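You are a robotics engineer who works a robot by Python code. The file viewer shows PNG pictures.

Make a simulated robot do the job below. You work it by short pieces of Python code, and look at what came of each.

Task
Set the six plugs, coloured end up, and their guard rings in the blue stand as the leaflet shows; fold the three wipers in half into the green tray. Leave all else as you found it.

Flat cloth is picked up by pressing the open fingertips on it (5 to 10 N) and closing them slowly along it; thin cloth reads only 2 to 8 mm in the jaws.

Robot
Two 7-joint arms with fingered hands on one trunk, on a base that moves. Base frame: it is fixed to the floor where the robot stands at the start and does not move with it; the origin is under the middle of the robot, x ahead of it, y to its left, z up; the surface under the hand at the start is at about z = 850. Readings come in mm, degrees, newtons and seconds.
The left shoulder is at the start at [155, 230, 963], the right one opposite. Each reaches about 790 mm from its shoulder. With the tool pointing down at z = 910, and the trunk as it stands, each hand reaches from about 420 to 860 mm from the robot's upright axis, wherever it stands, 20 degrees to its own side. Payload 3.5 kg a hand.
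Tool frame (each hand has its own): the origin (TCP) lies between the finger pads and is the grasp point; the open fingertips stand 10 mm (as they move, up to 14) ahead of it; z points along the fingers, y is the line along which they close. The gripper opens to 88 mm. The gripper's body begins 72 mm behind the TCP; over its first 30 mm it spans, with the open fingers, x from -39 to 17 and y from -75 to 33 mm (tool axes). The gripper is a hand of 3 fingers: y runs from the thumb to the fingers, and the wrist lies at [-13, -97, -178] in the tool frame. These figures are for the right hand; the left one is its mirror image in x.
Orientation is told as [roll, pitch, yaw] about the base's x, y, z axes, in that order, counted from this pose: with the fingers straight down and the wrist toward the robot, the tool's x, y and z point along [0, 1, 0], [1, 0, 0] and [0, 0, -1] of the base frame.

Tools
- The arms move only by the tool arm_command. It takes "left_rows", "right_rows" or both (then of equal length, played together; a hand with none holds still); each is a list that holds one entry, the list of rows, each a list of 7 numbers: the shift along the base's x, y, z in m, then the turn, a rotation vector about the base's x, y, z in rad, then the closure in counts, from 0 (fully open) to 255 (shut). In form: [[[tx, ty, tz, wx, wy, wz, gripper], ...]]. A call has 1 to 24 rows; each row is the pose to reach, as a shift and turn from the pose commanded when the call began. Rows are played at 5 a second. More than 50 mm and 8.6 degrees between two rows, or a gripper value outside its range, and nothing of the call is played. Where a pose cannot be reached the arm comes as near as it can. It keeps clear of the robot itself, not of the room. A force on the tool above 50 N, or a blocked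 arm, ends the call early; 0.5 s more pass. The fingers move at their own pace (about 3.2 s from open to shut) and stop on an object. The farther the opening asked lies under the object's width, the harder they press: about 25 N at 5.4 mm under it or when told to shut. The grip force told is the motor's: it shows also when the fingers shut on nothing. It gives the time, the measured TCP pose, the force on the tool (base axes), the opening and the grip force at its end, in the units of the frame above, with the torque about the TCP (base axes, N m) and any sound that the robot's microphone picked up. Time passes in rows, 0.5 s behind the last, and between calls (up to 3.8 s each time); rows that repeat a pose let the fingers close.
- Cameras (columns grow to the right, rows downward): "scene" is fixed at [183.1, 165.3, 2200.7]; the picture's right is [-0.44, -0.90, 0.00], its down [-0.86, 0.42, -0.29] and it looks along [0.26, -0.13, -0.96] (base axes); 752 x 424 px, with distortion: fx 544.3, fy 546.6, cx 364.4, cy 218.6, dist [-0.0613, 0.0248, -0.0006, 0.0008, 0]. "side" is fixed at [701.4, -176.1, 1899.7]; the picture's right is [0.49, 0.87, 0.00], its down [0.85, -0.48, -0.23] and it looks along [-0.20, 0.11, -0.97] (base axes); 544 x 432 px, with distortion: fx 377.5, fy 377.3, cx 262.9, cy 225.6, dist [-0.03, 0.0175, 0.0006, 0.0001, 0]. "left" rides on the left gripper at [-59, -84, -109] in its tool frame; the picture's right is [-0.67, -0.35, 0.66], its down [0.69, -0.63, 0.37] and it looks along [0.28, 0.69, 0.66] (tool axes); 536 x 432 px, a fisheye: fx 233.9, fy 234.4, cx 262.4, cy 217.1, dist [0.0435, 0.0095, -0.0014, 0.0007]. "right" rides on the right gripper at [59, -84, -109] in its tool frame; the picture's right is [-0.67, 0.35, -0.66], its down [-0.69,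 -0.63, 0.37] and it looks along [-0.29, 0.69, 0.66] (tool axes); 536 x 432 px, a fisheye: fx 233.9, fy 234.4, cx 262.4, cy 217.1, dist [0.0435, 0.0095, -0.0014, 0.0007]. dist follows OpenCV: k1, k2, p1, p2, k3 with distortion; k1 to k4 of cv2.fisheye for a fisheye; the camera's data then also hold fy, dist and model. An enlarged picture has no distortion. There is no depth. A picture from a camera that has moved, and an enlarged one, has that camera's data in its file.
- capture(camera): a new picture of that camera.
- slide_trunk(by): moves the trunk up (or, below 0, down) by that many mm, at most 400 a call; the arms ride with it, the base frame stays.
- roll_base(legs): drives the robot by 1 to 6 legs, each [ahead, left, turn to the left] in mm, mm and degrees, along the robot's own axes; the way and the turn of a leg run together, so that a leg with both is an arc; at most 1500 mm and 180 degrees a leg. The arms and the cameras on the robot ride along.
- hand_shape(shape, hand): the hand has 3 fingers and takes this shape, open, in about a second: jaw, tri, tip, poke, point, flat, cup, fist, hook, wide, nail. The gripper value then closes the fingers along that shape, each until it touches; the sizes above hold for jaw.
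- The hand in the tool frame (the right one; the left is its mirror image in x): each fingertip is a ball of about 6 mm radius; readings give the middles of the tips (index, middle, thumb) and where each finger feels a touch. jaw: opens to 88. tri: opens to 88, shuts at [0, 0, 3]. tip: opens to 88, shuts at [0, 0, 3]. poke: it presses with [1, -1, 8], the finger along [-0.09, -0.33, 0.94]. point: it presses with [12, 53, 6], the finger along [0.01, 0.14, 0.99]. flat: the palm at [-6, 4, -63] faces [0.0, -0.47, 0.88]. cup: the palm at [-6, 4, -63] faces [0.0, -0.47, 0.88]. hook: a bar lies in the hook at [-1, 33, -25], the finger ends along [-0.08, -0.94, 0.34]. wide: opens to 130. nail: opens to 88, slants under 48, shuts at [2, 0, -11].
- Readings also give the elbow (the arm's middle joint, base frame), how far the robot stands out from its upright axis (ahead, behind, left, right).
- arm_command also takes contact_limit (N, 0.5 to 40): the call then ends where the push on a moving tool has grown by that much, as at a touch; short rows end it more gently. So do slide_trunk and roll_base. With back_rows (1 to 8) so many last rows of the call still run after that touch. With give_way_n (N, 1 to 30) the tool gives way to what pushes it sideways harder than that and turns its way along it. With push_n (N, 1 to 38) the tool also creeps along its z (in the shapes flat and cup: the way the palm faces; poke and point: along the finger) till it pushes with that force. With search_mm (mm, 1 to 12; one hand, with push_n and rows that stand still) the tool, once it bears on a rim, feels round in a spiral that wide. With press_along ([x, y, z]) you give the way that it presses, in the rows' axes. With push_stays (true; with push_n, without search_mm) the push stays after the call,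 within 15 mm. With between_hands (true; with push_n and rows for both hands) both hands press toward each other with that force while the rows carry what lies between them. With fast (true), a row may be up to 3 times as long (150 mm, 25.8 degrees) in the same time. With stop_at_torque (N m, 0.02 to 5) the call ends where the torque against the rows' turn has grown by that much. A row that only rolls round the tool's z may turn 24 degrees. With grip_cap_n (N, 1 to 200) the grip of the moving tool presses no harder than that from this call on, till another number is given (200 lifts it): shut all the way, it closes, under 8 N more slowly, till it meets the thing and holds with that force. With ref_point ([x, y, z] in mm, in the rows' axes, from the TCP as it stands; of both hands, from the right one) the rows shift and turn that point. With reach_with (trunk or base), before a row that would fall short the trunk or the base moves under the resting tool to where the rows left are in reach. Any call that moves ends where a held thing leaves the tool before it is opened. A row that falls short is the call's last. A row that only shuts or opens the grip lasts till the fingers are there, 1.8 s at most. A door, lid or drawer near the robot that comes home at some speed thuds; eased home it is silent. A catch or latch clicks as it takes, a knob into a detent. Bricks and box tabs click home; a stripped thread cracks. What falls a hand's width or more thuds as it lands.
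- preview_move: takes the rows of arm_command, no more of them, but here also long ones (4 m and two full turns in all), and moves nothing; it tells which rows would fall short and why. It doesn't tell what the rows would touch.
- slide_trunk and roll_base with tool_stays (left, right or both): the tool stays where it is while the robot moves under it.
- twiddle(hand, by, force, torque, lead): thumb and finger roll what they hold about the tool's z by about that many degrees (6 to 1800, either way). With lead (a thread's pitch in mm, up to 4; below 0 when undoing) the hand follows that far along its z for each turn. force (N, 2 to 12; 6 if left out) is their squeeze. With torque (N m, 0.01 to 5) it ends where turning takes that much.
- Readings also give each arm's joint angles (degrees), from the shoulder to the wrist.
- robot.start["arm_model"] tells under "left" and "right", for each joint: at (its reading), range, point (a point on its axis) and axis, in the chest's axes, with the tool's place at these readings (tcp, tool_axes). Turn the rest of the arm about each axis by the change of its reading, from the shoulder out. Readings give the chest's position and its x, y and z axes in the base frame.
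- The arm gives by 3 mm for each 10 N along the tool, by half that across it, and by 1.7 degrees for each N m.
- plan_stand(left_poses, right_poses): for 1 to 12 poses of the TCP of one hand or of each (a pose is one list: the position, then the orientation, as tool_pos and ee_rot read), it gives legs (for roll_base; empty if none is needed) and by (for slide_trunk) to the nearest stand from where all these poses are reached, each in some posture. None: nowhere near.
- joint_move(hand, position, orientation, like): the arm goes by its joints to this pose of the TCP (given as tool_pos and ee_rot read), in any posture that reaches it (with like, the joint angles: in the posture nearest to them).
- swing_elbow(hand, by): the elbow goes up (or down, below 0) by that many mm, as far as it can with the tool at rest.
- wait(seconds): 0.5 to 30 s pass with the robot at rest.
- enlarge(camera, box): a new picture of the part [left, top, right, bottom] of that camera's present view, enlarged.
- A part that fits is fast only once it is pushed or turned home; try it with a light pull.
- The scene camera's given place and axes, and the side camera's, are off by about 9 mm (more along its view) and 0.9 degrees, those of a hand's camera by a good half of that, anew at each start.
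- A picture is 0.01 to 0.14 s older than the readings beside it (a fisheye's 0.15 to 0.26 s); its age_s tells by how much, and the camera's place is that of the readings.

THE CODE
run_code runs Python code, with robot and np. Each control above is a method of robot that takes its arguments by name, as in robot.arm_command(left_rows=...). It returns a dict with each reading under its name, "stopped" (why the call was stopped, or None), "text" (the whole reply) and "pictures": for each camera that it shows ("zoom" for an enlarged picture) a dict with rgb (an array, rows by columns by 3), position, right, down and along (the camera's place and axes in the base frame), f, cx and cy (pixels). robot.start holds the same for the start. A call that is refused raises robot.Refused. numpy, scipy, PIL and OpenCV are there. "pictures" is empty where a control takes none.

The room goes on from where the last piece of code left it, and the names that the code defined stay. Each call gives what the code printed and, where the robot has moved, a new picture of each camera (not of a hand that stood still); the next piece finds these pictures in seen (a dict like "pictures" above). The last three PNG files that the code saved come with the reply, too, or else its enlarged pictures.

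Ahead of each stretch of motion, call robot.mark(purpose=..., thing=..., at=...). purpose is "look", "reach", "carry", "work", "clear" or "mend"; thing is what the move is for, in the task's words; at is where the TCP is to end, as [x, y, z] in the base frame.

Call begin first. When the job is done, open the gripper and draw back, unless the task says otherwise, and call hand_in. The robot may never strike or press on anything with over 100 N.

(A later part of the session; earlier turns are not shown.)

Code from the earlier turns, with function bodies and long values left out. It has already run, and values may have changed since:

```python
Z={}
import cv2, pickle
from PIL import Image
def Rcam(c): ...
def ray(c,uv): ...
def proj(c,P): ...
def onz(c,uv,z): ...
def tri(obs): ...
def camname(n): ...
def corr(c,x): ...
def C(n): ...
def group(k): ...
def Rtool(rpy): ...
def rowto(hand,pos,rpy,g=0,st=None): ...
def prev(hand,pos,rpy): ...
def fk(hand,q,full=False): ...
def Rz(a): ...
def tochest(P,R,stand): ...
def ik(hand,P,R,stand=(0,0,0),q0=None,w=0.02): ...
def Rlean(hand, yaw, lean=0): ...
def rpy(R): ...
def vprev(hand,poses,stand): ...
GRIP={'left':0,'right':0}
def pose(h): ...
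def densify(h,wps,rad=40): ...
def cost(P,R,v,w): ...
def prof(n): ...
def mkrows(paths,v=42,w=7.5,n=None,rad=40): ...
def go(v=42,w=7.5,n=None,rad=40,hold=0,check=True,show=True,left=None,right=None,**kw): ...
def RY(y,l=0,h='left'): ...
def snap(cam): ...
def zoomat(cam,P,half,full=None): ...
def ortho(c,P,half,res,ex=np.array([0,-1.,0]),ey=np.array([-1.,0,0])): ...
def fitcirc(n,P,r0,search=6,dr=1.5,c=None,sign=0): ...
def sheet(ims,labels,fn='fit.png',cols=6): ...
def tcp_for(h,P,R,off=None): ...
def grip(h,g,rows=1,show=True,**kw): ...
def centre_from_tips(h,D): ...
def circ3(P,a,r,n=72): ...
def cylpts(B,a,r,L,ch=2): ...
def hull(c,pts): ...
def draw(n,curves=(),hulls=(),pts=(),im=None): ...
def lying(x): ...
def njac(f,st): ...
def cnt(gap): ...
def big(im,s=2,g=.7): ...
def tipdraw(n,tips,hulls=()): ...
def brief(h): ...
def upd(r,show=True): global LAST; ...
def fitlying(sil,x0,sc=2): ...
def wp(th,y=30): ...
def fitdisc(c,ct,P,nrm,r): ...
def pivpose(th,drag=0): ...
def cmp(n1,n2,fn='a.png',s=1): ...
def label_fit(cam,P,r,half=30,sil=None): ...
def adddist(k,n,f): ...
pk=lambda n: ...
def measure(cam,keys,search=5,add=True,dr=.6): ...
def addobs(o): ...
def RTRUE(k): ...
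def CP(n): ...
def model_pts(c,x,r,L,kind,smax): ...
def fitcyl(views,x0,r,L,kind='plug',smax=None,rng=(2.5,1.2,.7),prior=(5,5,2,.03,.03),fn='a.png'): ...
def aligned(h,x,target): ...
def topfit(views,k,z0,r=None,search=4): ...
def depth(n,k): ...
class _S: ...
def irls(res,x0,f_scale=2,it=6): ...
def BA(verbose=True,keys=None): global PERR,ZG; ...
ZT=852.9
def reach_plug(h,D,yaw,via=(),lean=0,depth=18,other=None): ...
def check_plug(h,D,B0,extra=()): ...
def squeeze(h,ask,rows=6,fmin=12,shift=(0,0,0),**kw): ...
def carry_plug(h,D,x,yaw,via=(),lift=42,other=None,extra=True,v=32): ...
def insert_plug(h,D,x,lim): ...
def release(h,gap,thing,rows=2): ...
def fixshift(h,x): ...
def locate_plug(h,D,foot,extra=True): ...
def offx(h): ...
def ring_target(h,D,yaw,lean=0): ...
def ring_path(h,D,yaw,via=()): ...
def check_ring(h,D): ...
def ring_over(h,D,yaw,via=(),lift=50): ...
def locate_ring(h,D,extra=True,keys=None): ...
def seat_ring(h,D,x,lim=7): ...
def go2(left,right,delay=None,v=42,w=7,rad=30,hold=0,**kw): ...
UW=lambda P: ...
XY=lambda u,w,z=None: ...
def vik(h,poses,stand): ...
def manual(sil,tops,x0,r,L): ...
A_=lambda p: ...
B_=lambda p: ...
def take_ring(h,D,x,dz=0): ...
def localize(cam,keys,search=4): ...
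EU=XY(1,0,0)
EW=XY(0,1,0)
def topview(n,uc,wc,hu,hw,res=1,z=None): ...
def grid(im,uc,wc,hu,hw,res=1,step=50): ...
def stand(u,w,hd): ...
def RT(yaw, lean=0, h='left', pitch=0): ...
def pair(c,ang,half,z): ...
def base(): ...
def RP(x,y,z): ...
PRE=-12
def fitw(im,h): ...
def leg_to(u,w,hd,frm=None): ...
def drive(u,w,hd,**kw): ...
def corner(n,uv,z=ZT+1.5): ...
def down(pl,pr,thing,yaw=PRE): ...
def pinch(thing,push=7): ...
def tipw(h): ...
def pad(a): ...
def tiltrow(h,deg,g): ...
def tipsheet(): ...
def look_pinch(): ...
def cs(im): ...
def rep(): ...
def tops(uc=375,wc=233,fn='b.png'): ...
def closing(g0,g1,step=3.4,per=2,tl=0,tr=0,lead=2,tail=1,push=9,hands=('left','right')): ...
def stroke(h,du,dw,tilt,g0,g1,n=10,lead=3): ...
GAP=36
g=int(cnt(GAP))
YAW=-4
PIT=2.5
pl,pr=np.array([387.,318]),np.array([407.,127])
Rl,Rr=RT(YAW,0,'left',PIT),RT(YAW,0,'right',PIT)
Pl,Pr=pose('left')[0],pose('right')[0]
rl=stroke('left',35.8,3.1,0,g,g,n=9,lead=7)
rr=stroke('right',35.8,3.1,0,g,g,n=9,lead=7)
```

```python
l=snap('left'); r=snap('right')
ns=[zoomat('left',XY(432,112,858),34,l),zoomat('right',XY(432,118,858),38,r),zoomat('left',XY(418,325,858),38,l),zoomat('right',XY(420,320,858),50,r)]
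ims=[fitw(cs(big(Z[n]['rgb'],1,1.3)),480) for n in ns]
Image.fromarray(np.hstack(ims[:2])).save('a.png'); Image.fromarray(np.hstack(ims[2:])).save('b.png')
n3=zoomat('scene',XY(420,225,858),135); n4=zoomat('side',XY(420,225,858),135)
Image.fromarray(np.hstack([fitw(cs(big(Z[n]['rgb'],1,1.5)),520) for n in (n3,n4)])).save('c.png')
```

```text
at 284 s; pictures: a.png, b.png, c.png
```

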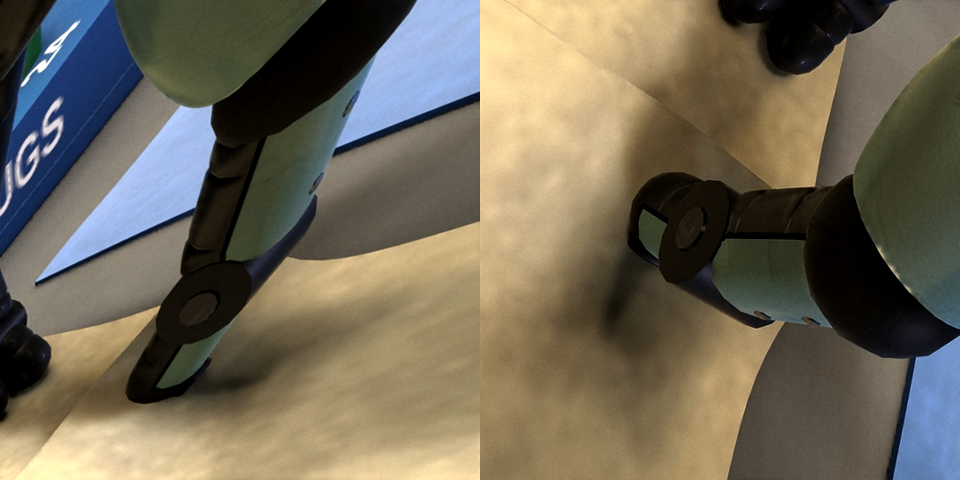

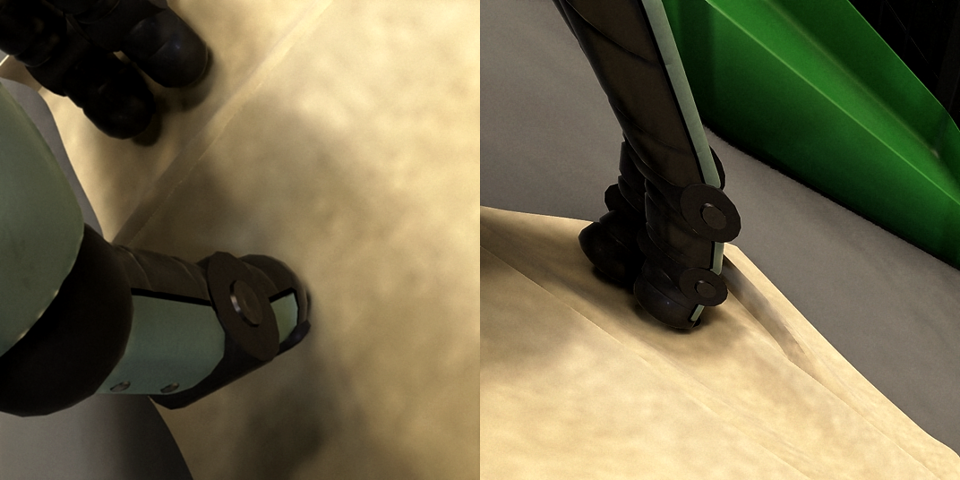

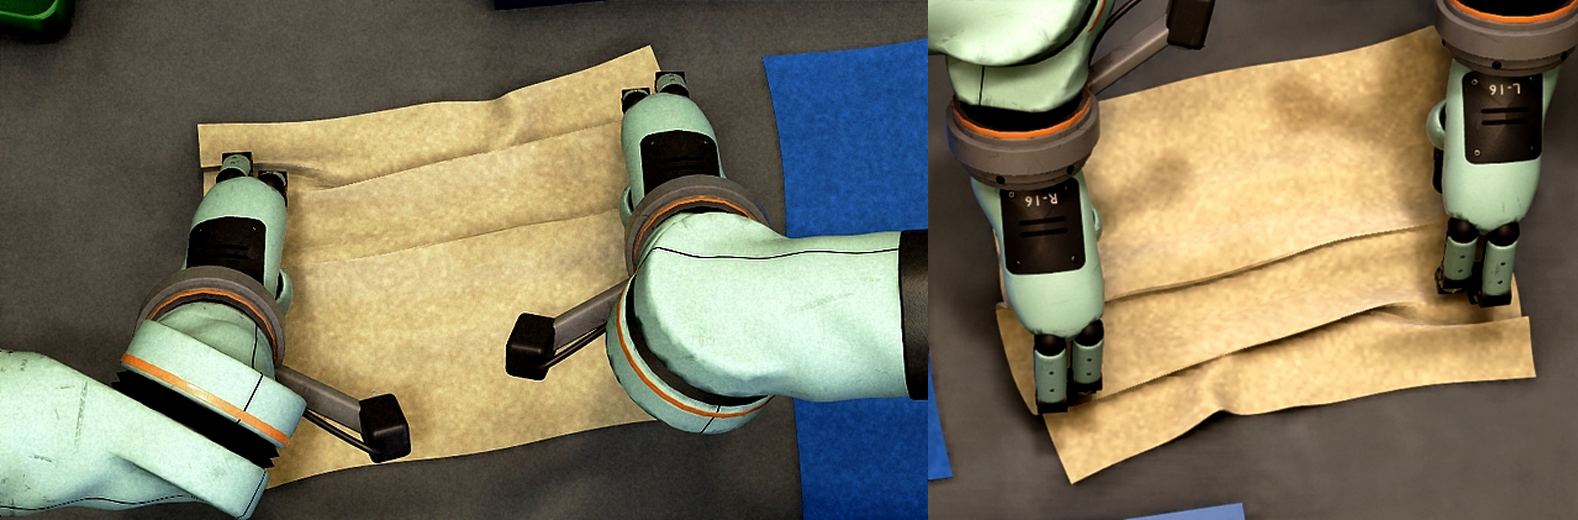

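```python
robot.mark(purpose='mend',thing='yellow wiper',at=list(XY(378,318,861)))
rl=stroke('left',-43,-1,.8,g,g,n=9,lead=1); rr=stroke('right',-39,-1,.8,g,g,n=9,lead=1)
upd(robot.arm_command(left_rows=[rl],right_rows=[rr],push_n=7))
rep(); look_pinch(); tops(400)
```

```text
left [381.7 320.3] 861.0 rot [-0.1, -1.0, -24.9] F [4.5, -1.6, 9.9] load at y=2 gap 36.7 grip 0.0 [[-5.1, 24.0, 4.6], [8.6, 24.9, 3.1], [-0.9, -22.6, 2.6]] None
right [406.6 129.1] 860.8 rot [0.2, -1.3, -24.8] F [5.5, -1.4, 7.3] load at y=-22 gap 38.6 grip 0.1 [[5.5, 25.1, 4.7], [-8.9, 24.9, 2.4], [0.7, -26.2, 3.0]] None
286.9 None
at 288 s; pictures: scene, right, left, side, a.png, b.png
```

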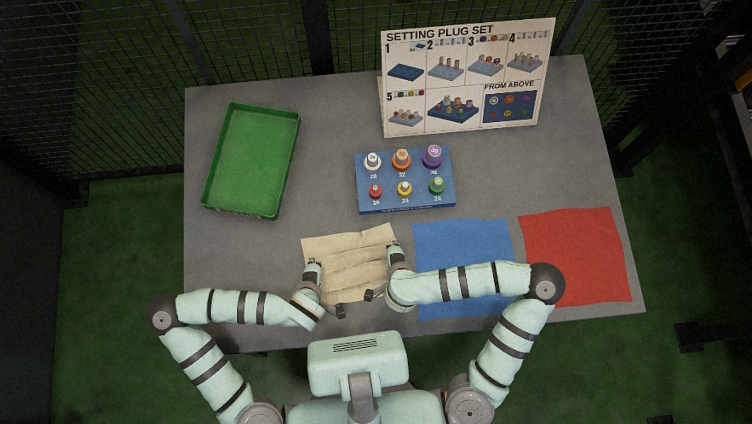

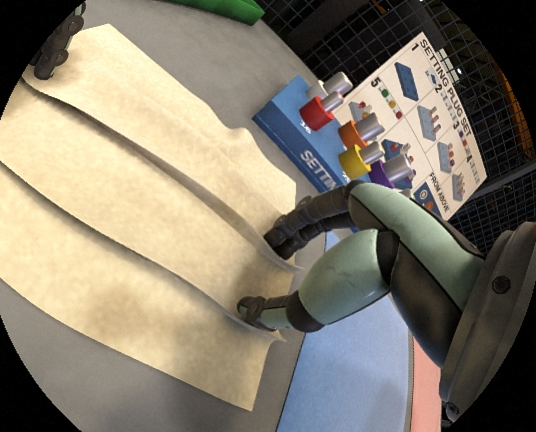

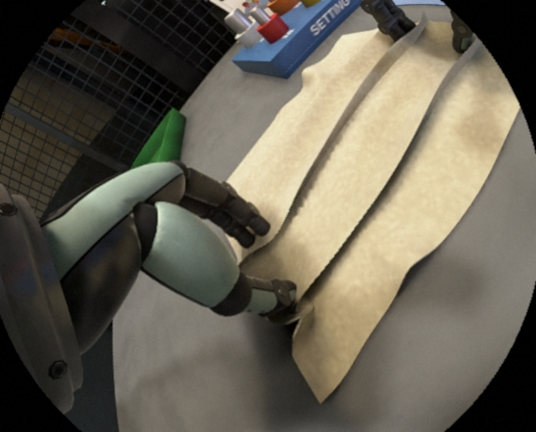

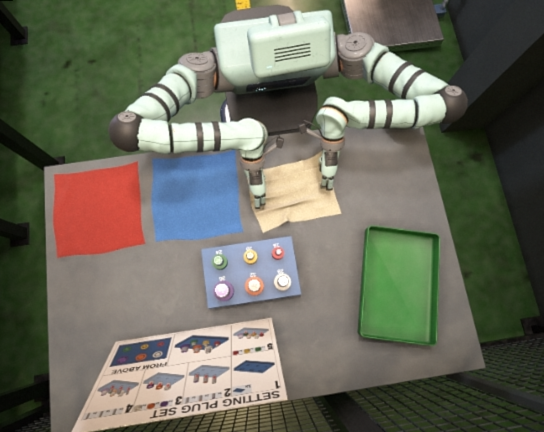

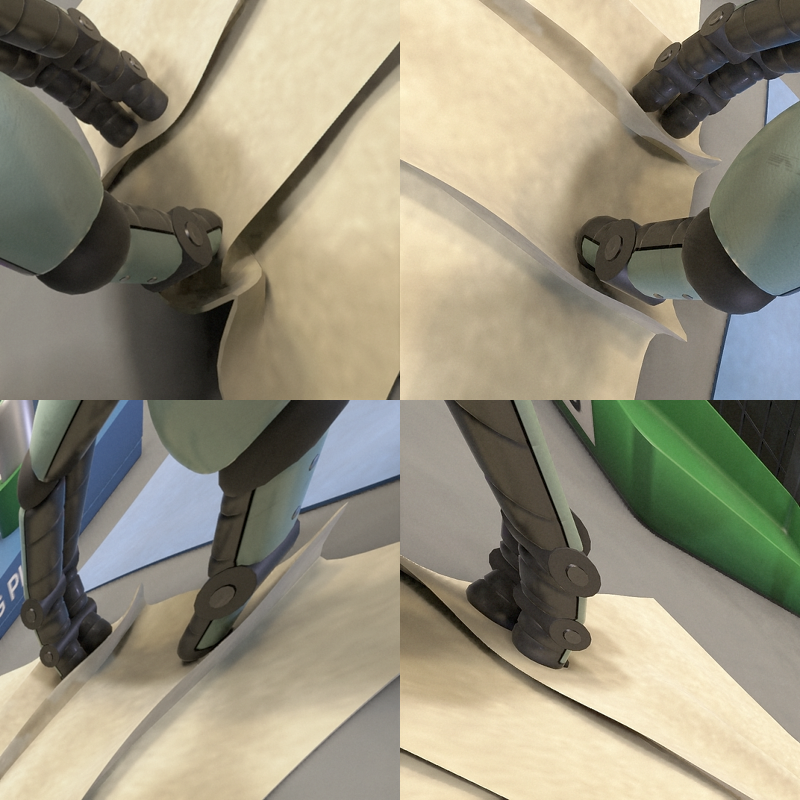

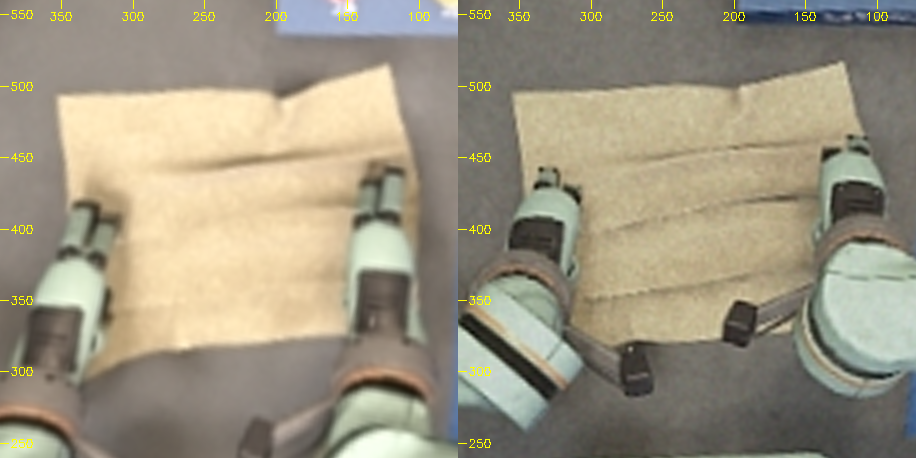

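```python
names=[n for n in Z if '_f' in n and n[0] in 'lr']
for n in names[-26:]: print(n,UW(Z[n]['position']).round(),round(Z[n]['position'][2]),end=' | ')
def hp(im,s1=1.0,s2=5):
    g=im.astype(np.float32).mean(2); a=cv2.GaussianBlur(g,(0,0),s1); b=cv2.GaussianBlur(g,(0,0),s2); return np.clip((a-b)/np.maximum(b,20),-.06,.06)
ref=[n for n in names if abs(Z[n]['position'][2]-1074)<4 and 250<UW(Z[n]['position'])[0]<330]; print(ref)
RES=.6
REF={n[0]:hp(topview(n,375,233,160,160,RES)) for n in ref}
l=snap('left'); r=snap('right')
cur={n[0]:hp(topview(n,400,233,160,160,RES)) for n in (l,r)}
show=lambda a:np.clip(a*2500+128,0,255).astype(np.uint8)
Image.fromarray(np.vstack([np.hstack([show(REF[k]) for k in 'lr']),np.hstack([show(cur[k]) for k in 'lr'])])).save('a.png')
```

```text
l_f393 [284. 287.] 970 | r_f395 [304. 206.] 967 | l_f399 [283. 287.] 970 | r_f400 [304. 206.] 966 | l_f408 [284. 287.] 971 | r_f409 [306. 206.] 967 | l_f410 [284. 287.] 971 | r_f411 [306. 206.] 967 | l_f419 [284. 287.] 971 | r_f420 [305. 206.] 968 | l_f427 [285. 288.] 970 | r_f428 [306. 206.] 968 | l_f436 [277. 285.] 968 | r_f437 [299. 208.] 967 | l_f444 [277. 285.] 968 | r_f445 [299. 208.] 967 | l_f451 [277. 285.] 965 | r_f452 [300. 208.] 968 | l_f459 [291. 282.] 998 | r_f460 [300. 208.] 968 | l_f469 [330. 268.] 970 | r_f470 [358. 193.] 966 | l_f477 [331. 269.] 969 | r_f478 [359. 194.] 966 | l_f487 [292. 267.] 970 | r_f488 [324. 192.] 967 | ['l_f384', 'r_f385']
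at 289 s; pictures: a.png
```

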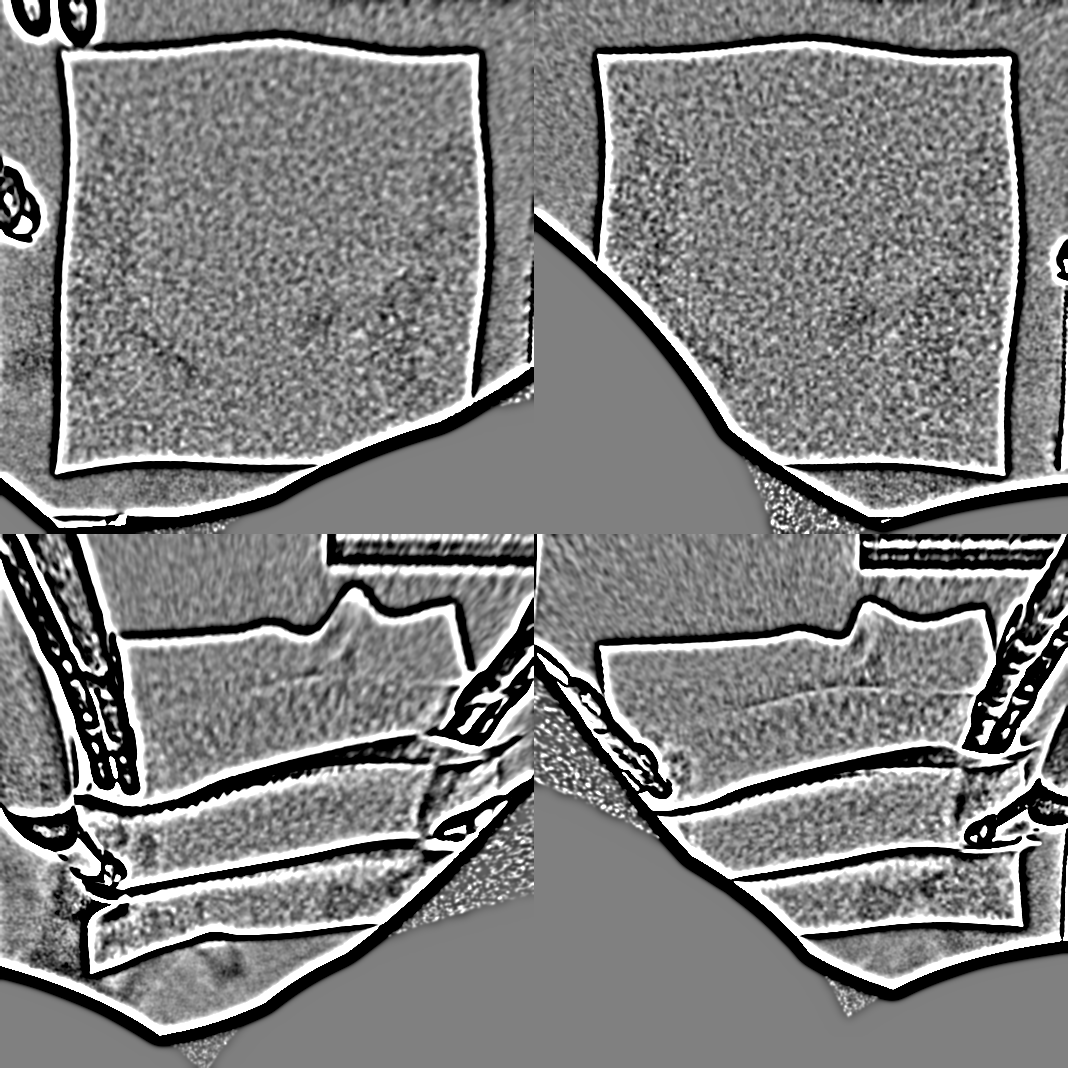

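```python
def hp2(im,s1=1.3,s2=7):
    g=im.astype(np.float32).mean(2); a=cv2.GaussianBlur(g,(0,0),s1); b=cv2.GaussianBlur(g,(0,0),s2); return np.clip((a-b)/np.maximum(b,20),-.03,.03)
RC=(375,233)
REFS={'yellow':((hp2(topview('l_f384',*RC,160,160,RES))+hp2(topview('r_f385',*RC,160,160,RES)))/2,RC)}
def material(cam,u,w,hu=11,hw=24,angs=np.arange(-14,15,2),z=ZT+2,key='yellow',full=None,show=True):
    n=zoomat(cam,XY(u,w,z),45,full); ref,rc=REFS[key]; best=[]
    for a in angs:
        eu=Rz(a)@EU; ew=Rz(a)@EW
        t=hp2(ortho(C(n),XY(u,w,z),(hw+6,hu+6),RES,ex=-ew,ey=-eu))[10:-10,10:-10]
        m=cv2.matchTemplate(ref,t,cv2.TM_CCOEFF_NORMED); i,j=np.unravel_index(m.argmax(),m.shape)
        best.append((round(float(m.max()),2),int(a),round(rc[0]+160-(i+(t.shape[0]-1)/2)*RES,1),round(rc[1]+160-(j+(t.shape[1]-1)/2)*RES,1)))
    best.sort(reverse=True)
    if show: print(cam,(u,w),best[:3])
    return best[0]
for cam,u,w in [('right',398,175),('right',392,215),('left',374,280),('left',384,245),('left',425,280),('right',446,175),('right',350,175),('left',335,265)]:
    material(cam,u,w)
```

```text
right (398, 175) [(0.46, 4, np.float64(358.9), np.float64(181.2)), (0.46, -4, np.float64(271.9), np.float64(131.4)), (0.46, -8, np.float64(273.1), np.float64(131.4))]
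right (392, 215) [(0.6, 8, np.float64(506.5), np.float64(138.0)), (0.59, 4, np.float64(508.9), np.float64(315.6)), (0.58, 14, np.float64(507.7), np.float64(162.6))]
left (374, 280) [(0.65, 8, np.float64(275.5), np.float64(337.2)), (0.65, 6, np.float64(274.9), np.float64(337.2)), (0.64, 4, np.float64(274.9), np.float64(337.2))]
left (384, 245) [(0.66, 6, np.float64(351.7), np.float64(251.4)), (0.65, 8, np.float64(351.7), np.float64(251.4)), (0.64, 4, np.float64(351.7), np.float64(251.4))]
left (425, 280) [(0.65, 14, np.float64(422.5), np.float64(283.2)), (0.63, 12, np.float64(422.5), np.float64(283.2)), (0.59, 10, np.float64(422.5), np.float64(283.2))]
right (446, 175) [(0.65, -2, np.float64(239.5), np.float64(301.8)), (0.64, 2, np.float64(240.1), np.float64(300.6)), (0.64, 0, np.float64(240.1), np.float64(301.2))]
right (350, 175) [(0.74, 12, np.float64(489.7), np.float64(147.0)), (0.74, 10, np.float64(489.7), np.float64(147.0)), (0.74, 8, np.float64(489.7), np.float64(140.4))]
left (335, 265) [(0.59, -10, np.float64(265.9), np.float64(154.2)), (0.58, -8, np.float64(265.3), np.float64(153.6)), (0.58, -12, np.float64(265.9), np.float64(154.2))]
at 289 s; pictures: 944_zoom.png, 946_zoom.png, 948_zoom.png
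```

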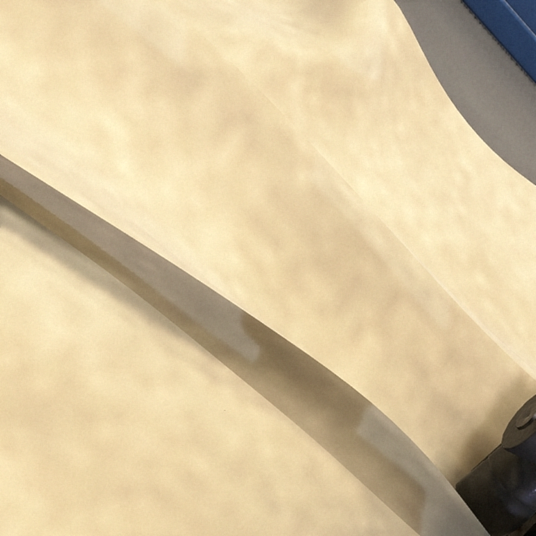

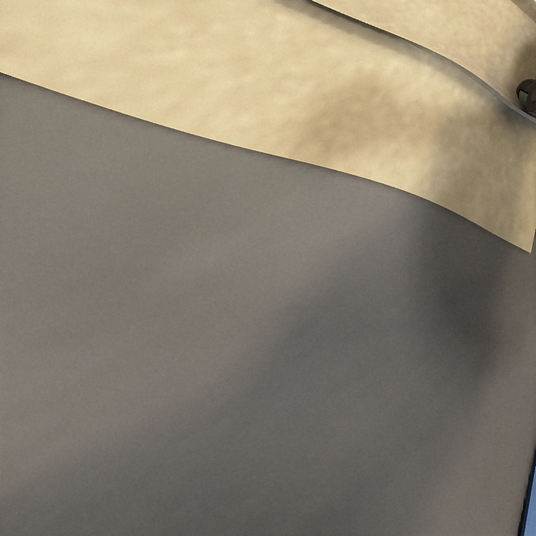

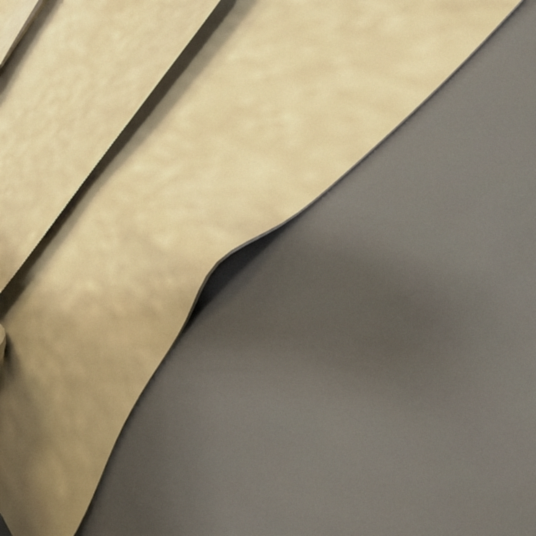

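```python
robot.mark(purpose='reach',thing='yellow wiper',at=list(XY(391,320,864)))
Rl,Rr=RT(YAW,0,'left',.5),RT(YAW,0,'right',.5); Pl,Pr=pose('left')[0],pose('right')[0]
# rows count from the commanded pose, which lies about 3 mm under the measured one while pressing
go(left=[(Pl+[0,0,6.5],Rl,g),(XY(387,320,Pl[2]+6.5),Rl,cnt(24))],right=[(Pr+[0,0,6.5],Rr,g),(XY(415,129,Pr[2]+6.5),Rr,cnt(24))],n=4,hold=1,rad=1,grip_cap_n=8)
rep(); look_pinch()
```

```text
left [384.5 320.1] 864.3 rot [0.0, -0.8, -24.9] F [0.4, 1.0, -0.5] load at y=172 gap 40.0 grip 0.0 [[-5.0, 25.1, 3.3], [8.6, 24.9, 3.1], [0.4, -26.8, 2.8]] None
right [412.4 129.1] 865.0 rot [-0.1, -0.1, -25.2] F [-2.8, -2.0, -1.6] load at y=303 gap 25.8 grip 0.0 [[5.2, 17.4, 2.1], [-8.7, 19.7, 2.8], [1.8, -15.1, 1.3]] None
290.3 stopped in row 4 (right hand): the held thing left the tool; the commanded pose is now the measured one
at 291 s; pictures: scene, right, left, side, a.png
```

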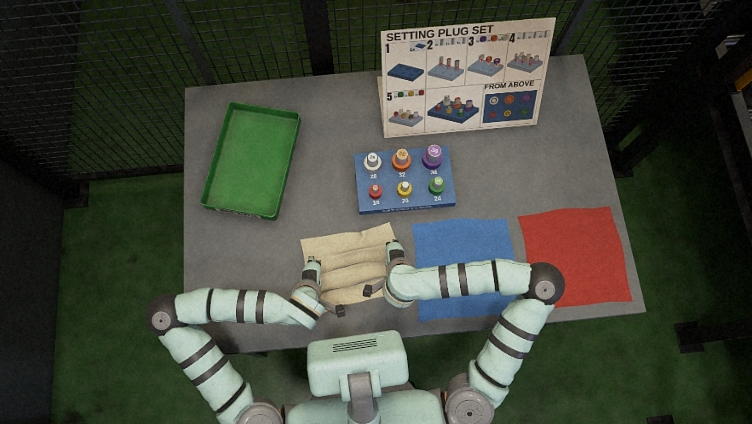

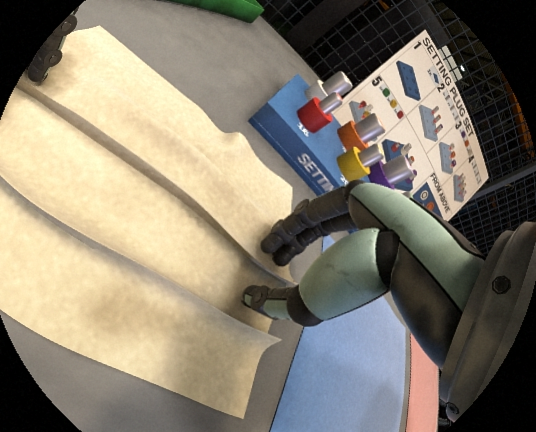

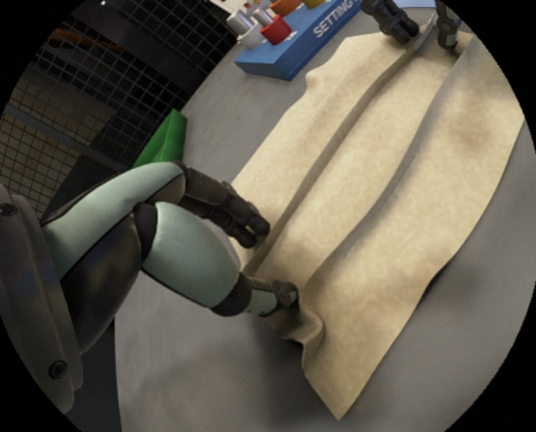

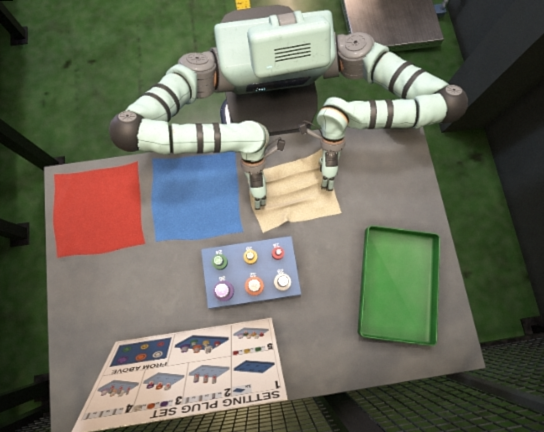

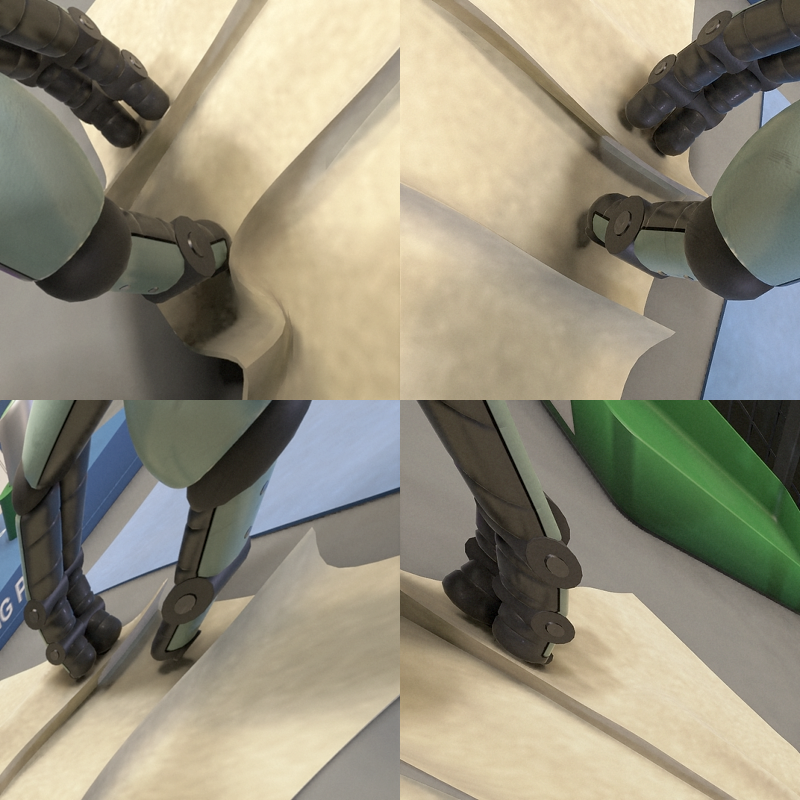

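```python
def shift_rows(h,du,dw,dz,gs,n=3):
    d=XY(du,dw,dz)/1000; return [[*map(float,d*min(1,(i+1)/n)),0,0,0,int(x)] for i,x in enumerate(gs)]
gsl=[cnt(34),cnt(29),cnt(24),cnt(24)]+[255]*3; gsr=[cnt(24)]*4+[255]*3
upd(robot.arm_command(left_rows=[shift_rows('left',11,0,-1,gsl)],right_rows=[shift_rows('right',2,0,-1.7,gsr)],grip_cap_n=8)); GRIP['left']=GRIP['right']=255
rep(); look_pinch()
```

```text
left [395.9 319.2] 864.8 rot [0.0, -1.0, -24.9] F [1.6, -2.9, 3.4] load at y=64 gap 0.0 grip 7.8 [[-6.2, 3.6, 4.0], [11.2, 1.9, 5.6], [-0.8, -8.7, 4.1]] None
right [414.2 129.3] 864.7 rot [-0.1, -0.2, -25.2] F [-0.2, -1.8, 2.1] load at y=109 gap 0.0 grip 8.1 [[5.6, 3.7, 4.0], [-9.2, 3.4, 5.4], [-1.8, -6.7, 4.0]] None
296.5 None
at 297 s; pictures: scene, right, left, side, a.png
```

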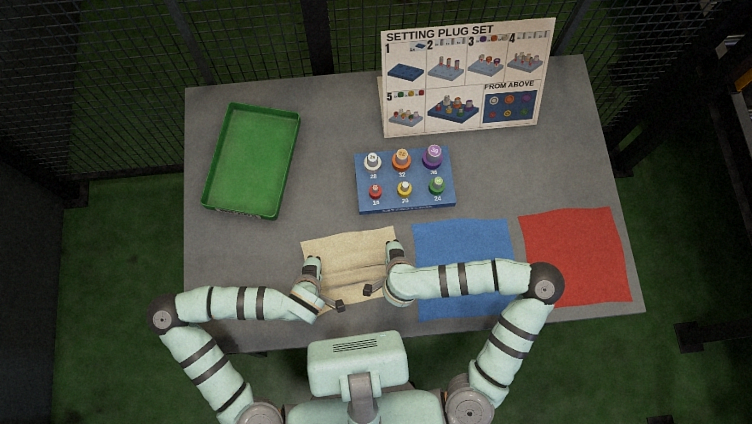

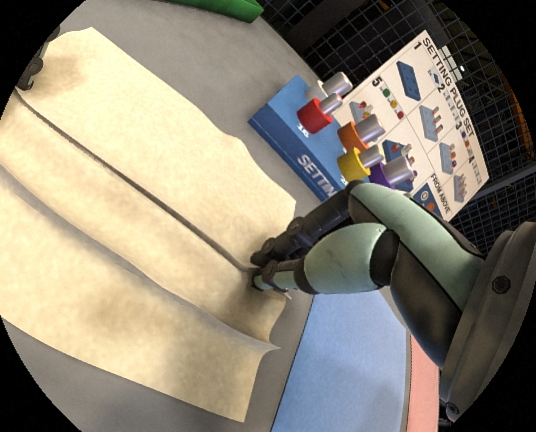

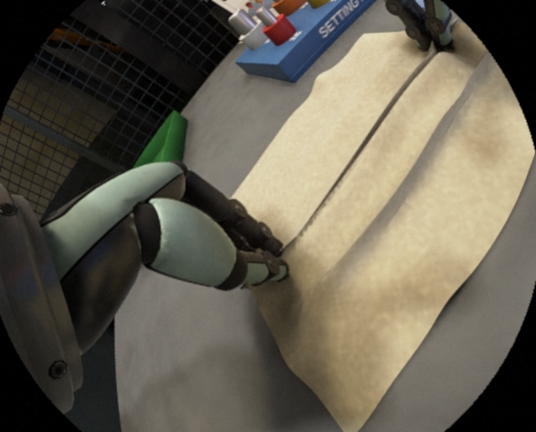

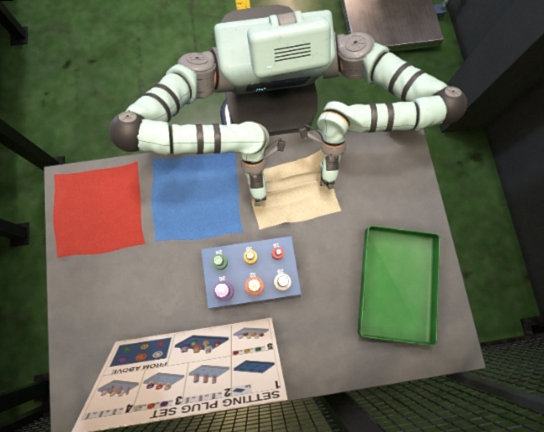

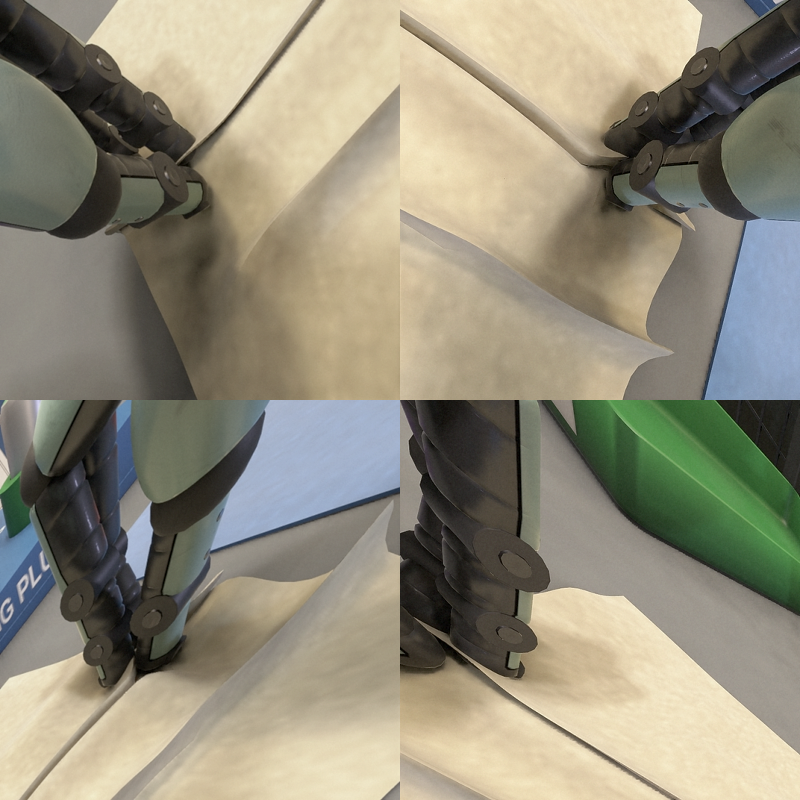

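```python
robot.mark(purpose='work',thing='yellow wiper (fold)',at=list(pose('left')[0]+[0,0,150]))
Pl,Pr=pose('left')[0],pose('right')[0]
go(left=[(Pl+[0,0,45],None)],right=[(Pr+[0,0,45],None)],n=5,hold=1)
rep(); look_pinch()
```

```text
left [395.4 320.2] 908.4 rot [0.0, -0.9, -24.9] F [-1.0, 0.4, -1.7] load at y=244 gap 0.0 grip 8.3 [[-5.2, 6.0, 3.6], [11.2, 1.9, 5.6], [-1.7, -7.8, 4.6]] None
right [414.1 128.7] 908.8 rot [-0.1, -0.1, -25.2] F [1.2, 0.7, -2.0] load at y=3 gap 0.0 grip 7.8 [[5.4, 2.5, 3.5], [-8.3, 2.6, 5.3], [-1.4, -5.9, 3.6]] None
298.0 None
at 298 s; pictures: scene, right, left, side, a.png
```

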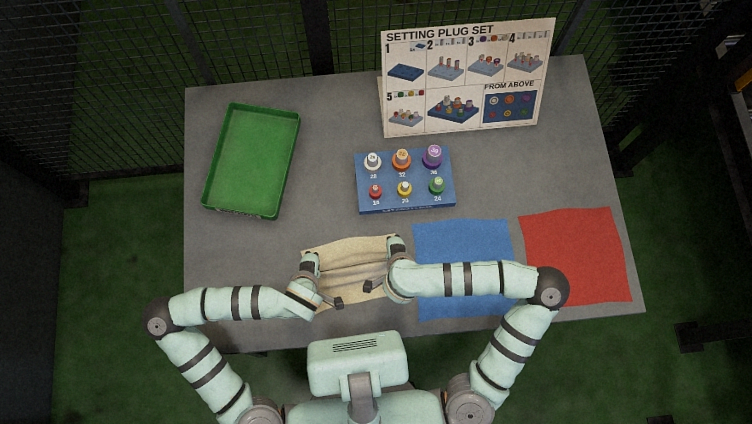

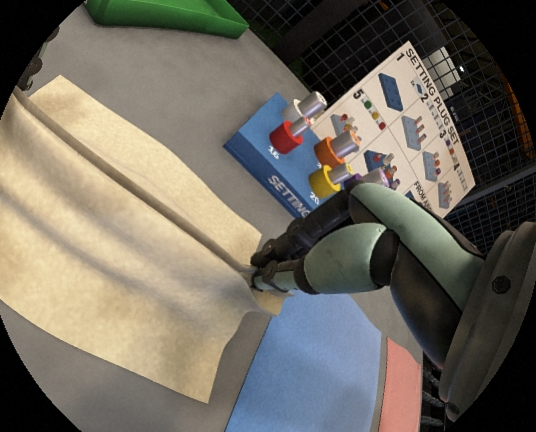

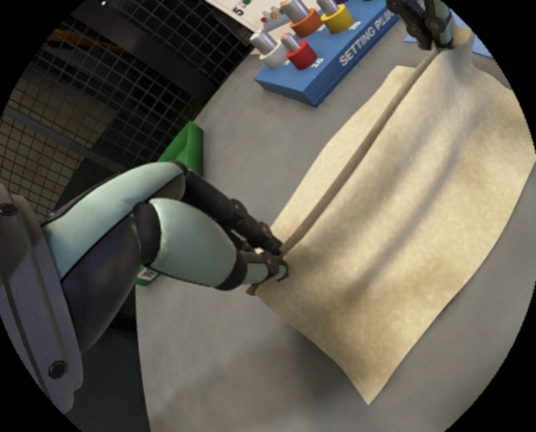

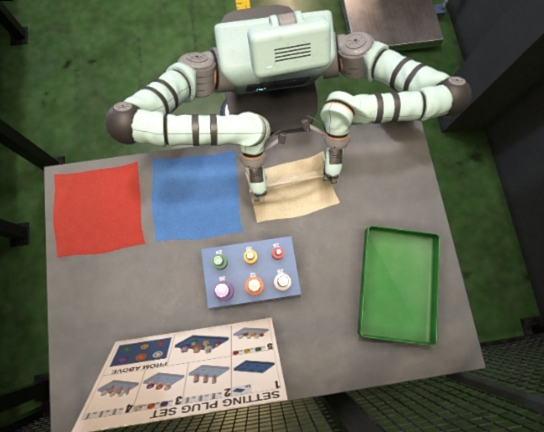

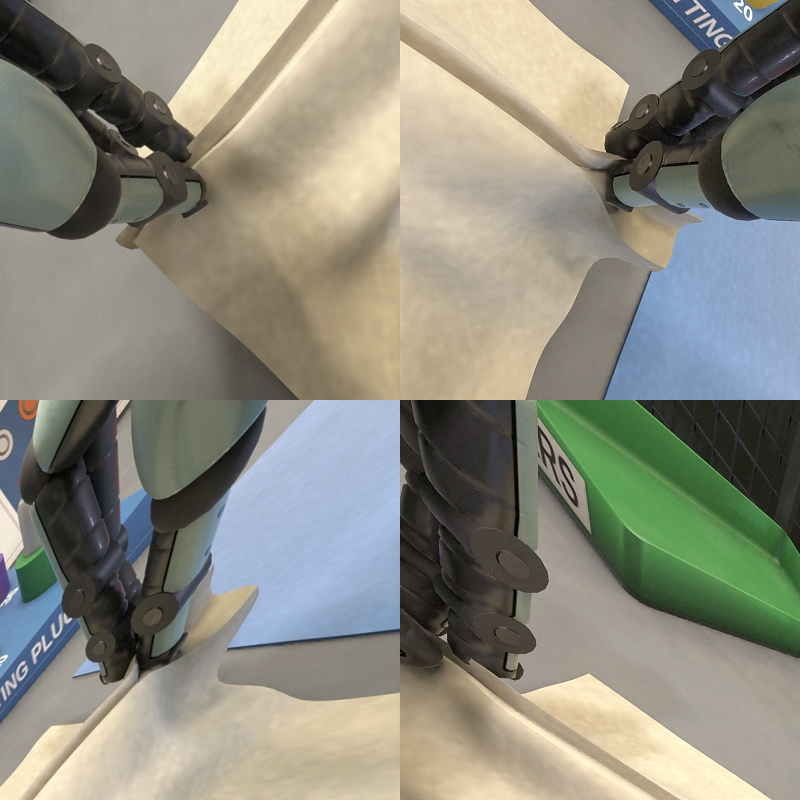

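```python
Pl,Pr=pose('left')[0],pose('right')[0]
go(left=[(np.array([*Pl[:2],1020]),None)],right=[(np.array([*Pr[:2],1020]),None)],v=22,hold=3)
rep()
def look_hang():
    l=snap('left'); r=snap('right'); M=(pose('left')[0]+pose('right')[0])/2-[0,0,60]
    ns=[zoomat('side',M,170),zoomat('scene',M,170)]
    Image.fromarray(np.hstack([fitw(big(Z[n]['rgb'],1,1),520) for n in ns])).save('a.png')
look_hang()
```

```text
left [395.6 320.1] 1019.8 rot [0.0, -0.9, -24.9] F [-0.6, 1.7, -0.9] load at y=293 gap 0.0 grip 8.1 [[-5.2, 6.0, 3.6], [11.2, 1.9, 5.6], [-1.7, -7.8, 4.6]] None
right [414.5 129.3] 1020.2 rot [-0.1, -0.1, -25.2] F [0.4, -0.8, -2.2] load at y=20 gap 0.0 grip 7.9 [[5.4, 2.5, 3.5], [-8.3, 2.6, 5.3], [-1.4, -5.9, 3.6]] None
300.1 None
at 301 s; pictures: scene, right, left, side, a.png
```

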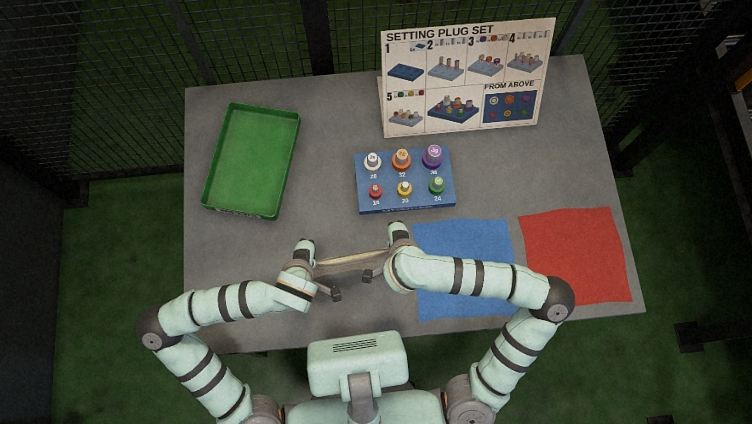

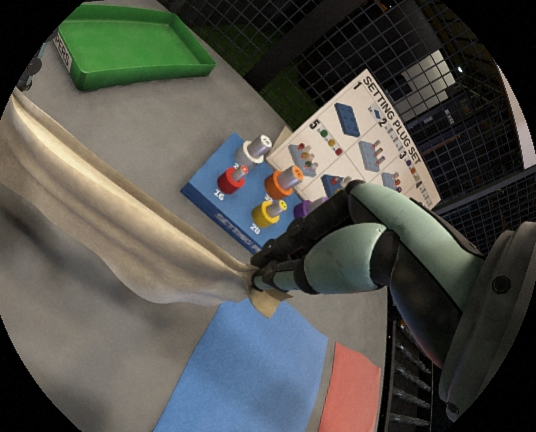

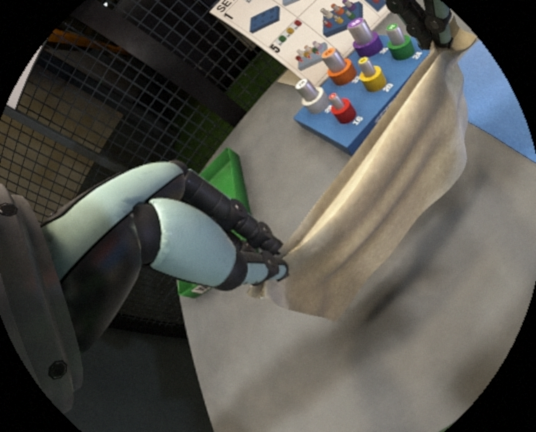

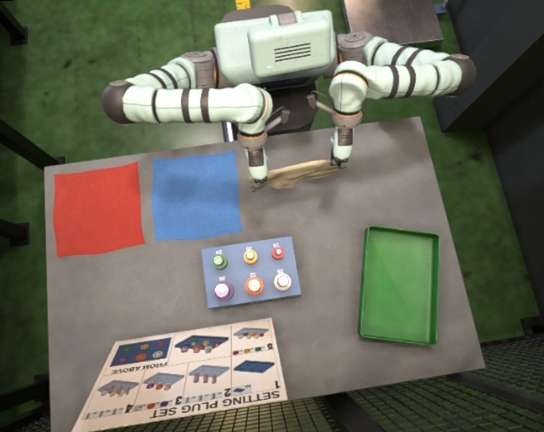

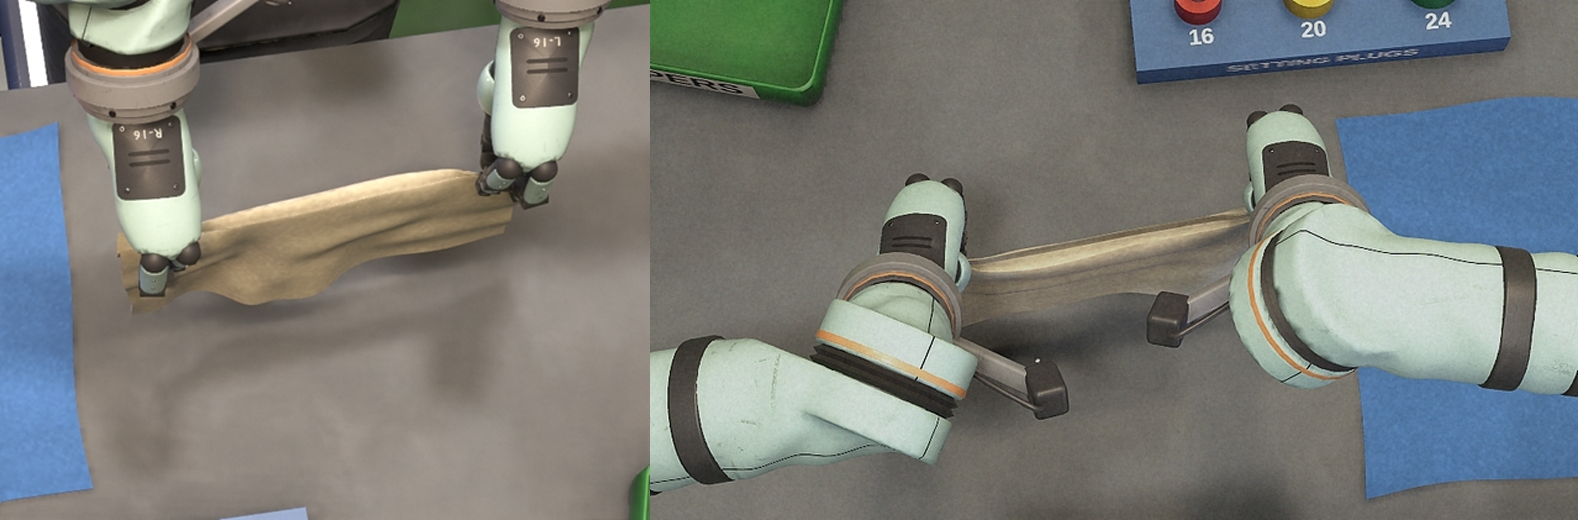

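```python
Pl,Pr=pose('left')[0],pose('right')[0]
l=snap('left'); r=snap('right'); s=snap('side')
ns=[zoomat('side',Pl-[0,0,70],60,s),zoomat('side',Pr-[0,0,70],60,s),zoomat('left',Pl-[0,0,80],75,l),zoomat('right',Pr-[0,0,80],75,r),zoomat('left',Pr-[0,0,60],110,l),zoomat('right',Pl*.6+Pr*.4-[0,0,70],75,r)]
def ticks(n,P):
    im=np.ascontiguousarray(big(Z[n]['rgb'],1,.9)); c=C(n)
    for d in (0,50,100,125,150):
        p=proj(c,P-[0,0,d]).round().astype(int); cv2.circle(im,tuple(map(int,p)),2,(255,0,0),-1); cv2.putText(im,str(d),(int(p[0])+4,int(p[1])),0,.4,(255,0,0),1)
    return im
d=(Pl-Pr)/np.linalg.norm(Pl-Pr); EL,ER=Pl+d*24,Pr-d*30
ims=[fitw(ticks(n,P),480) for n,P in zip(ns,[EL,ER,EL,ER,ER,EL])]
for i,f in enumerate('abc'): Image.fromarray(np.hstack(ims[2*i:2*i+2])).save(f+'.png')
print([ (n,Z[n]['rgb'].shape) for n in ns])
```

```text
[('sd_z540', (435, 544, 3)), ('sd_z541', (435, 544, 3)), ('l_z542', (536, 536, 3)), ('r_z543', (536, 536, 3)), ('l_z544', (536, 536, 3)), ('r_z545', (536, 536, 3))]
at 301 s; pictures: a.png, b.png, c.png
```

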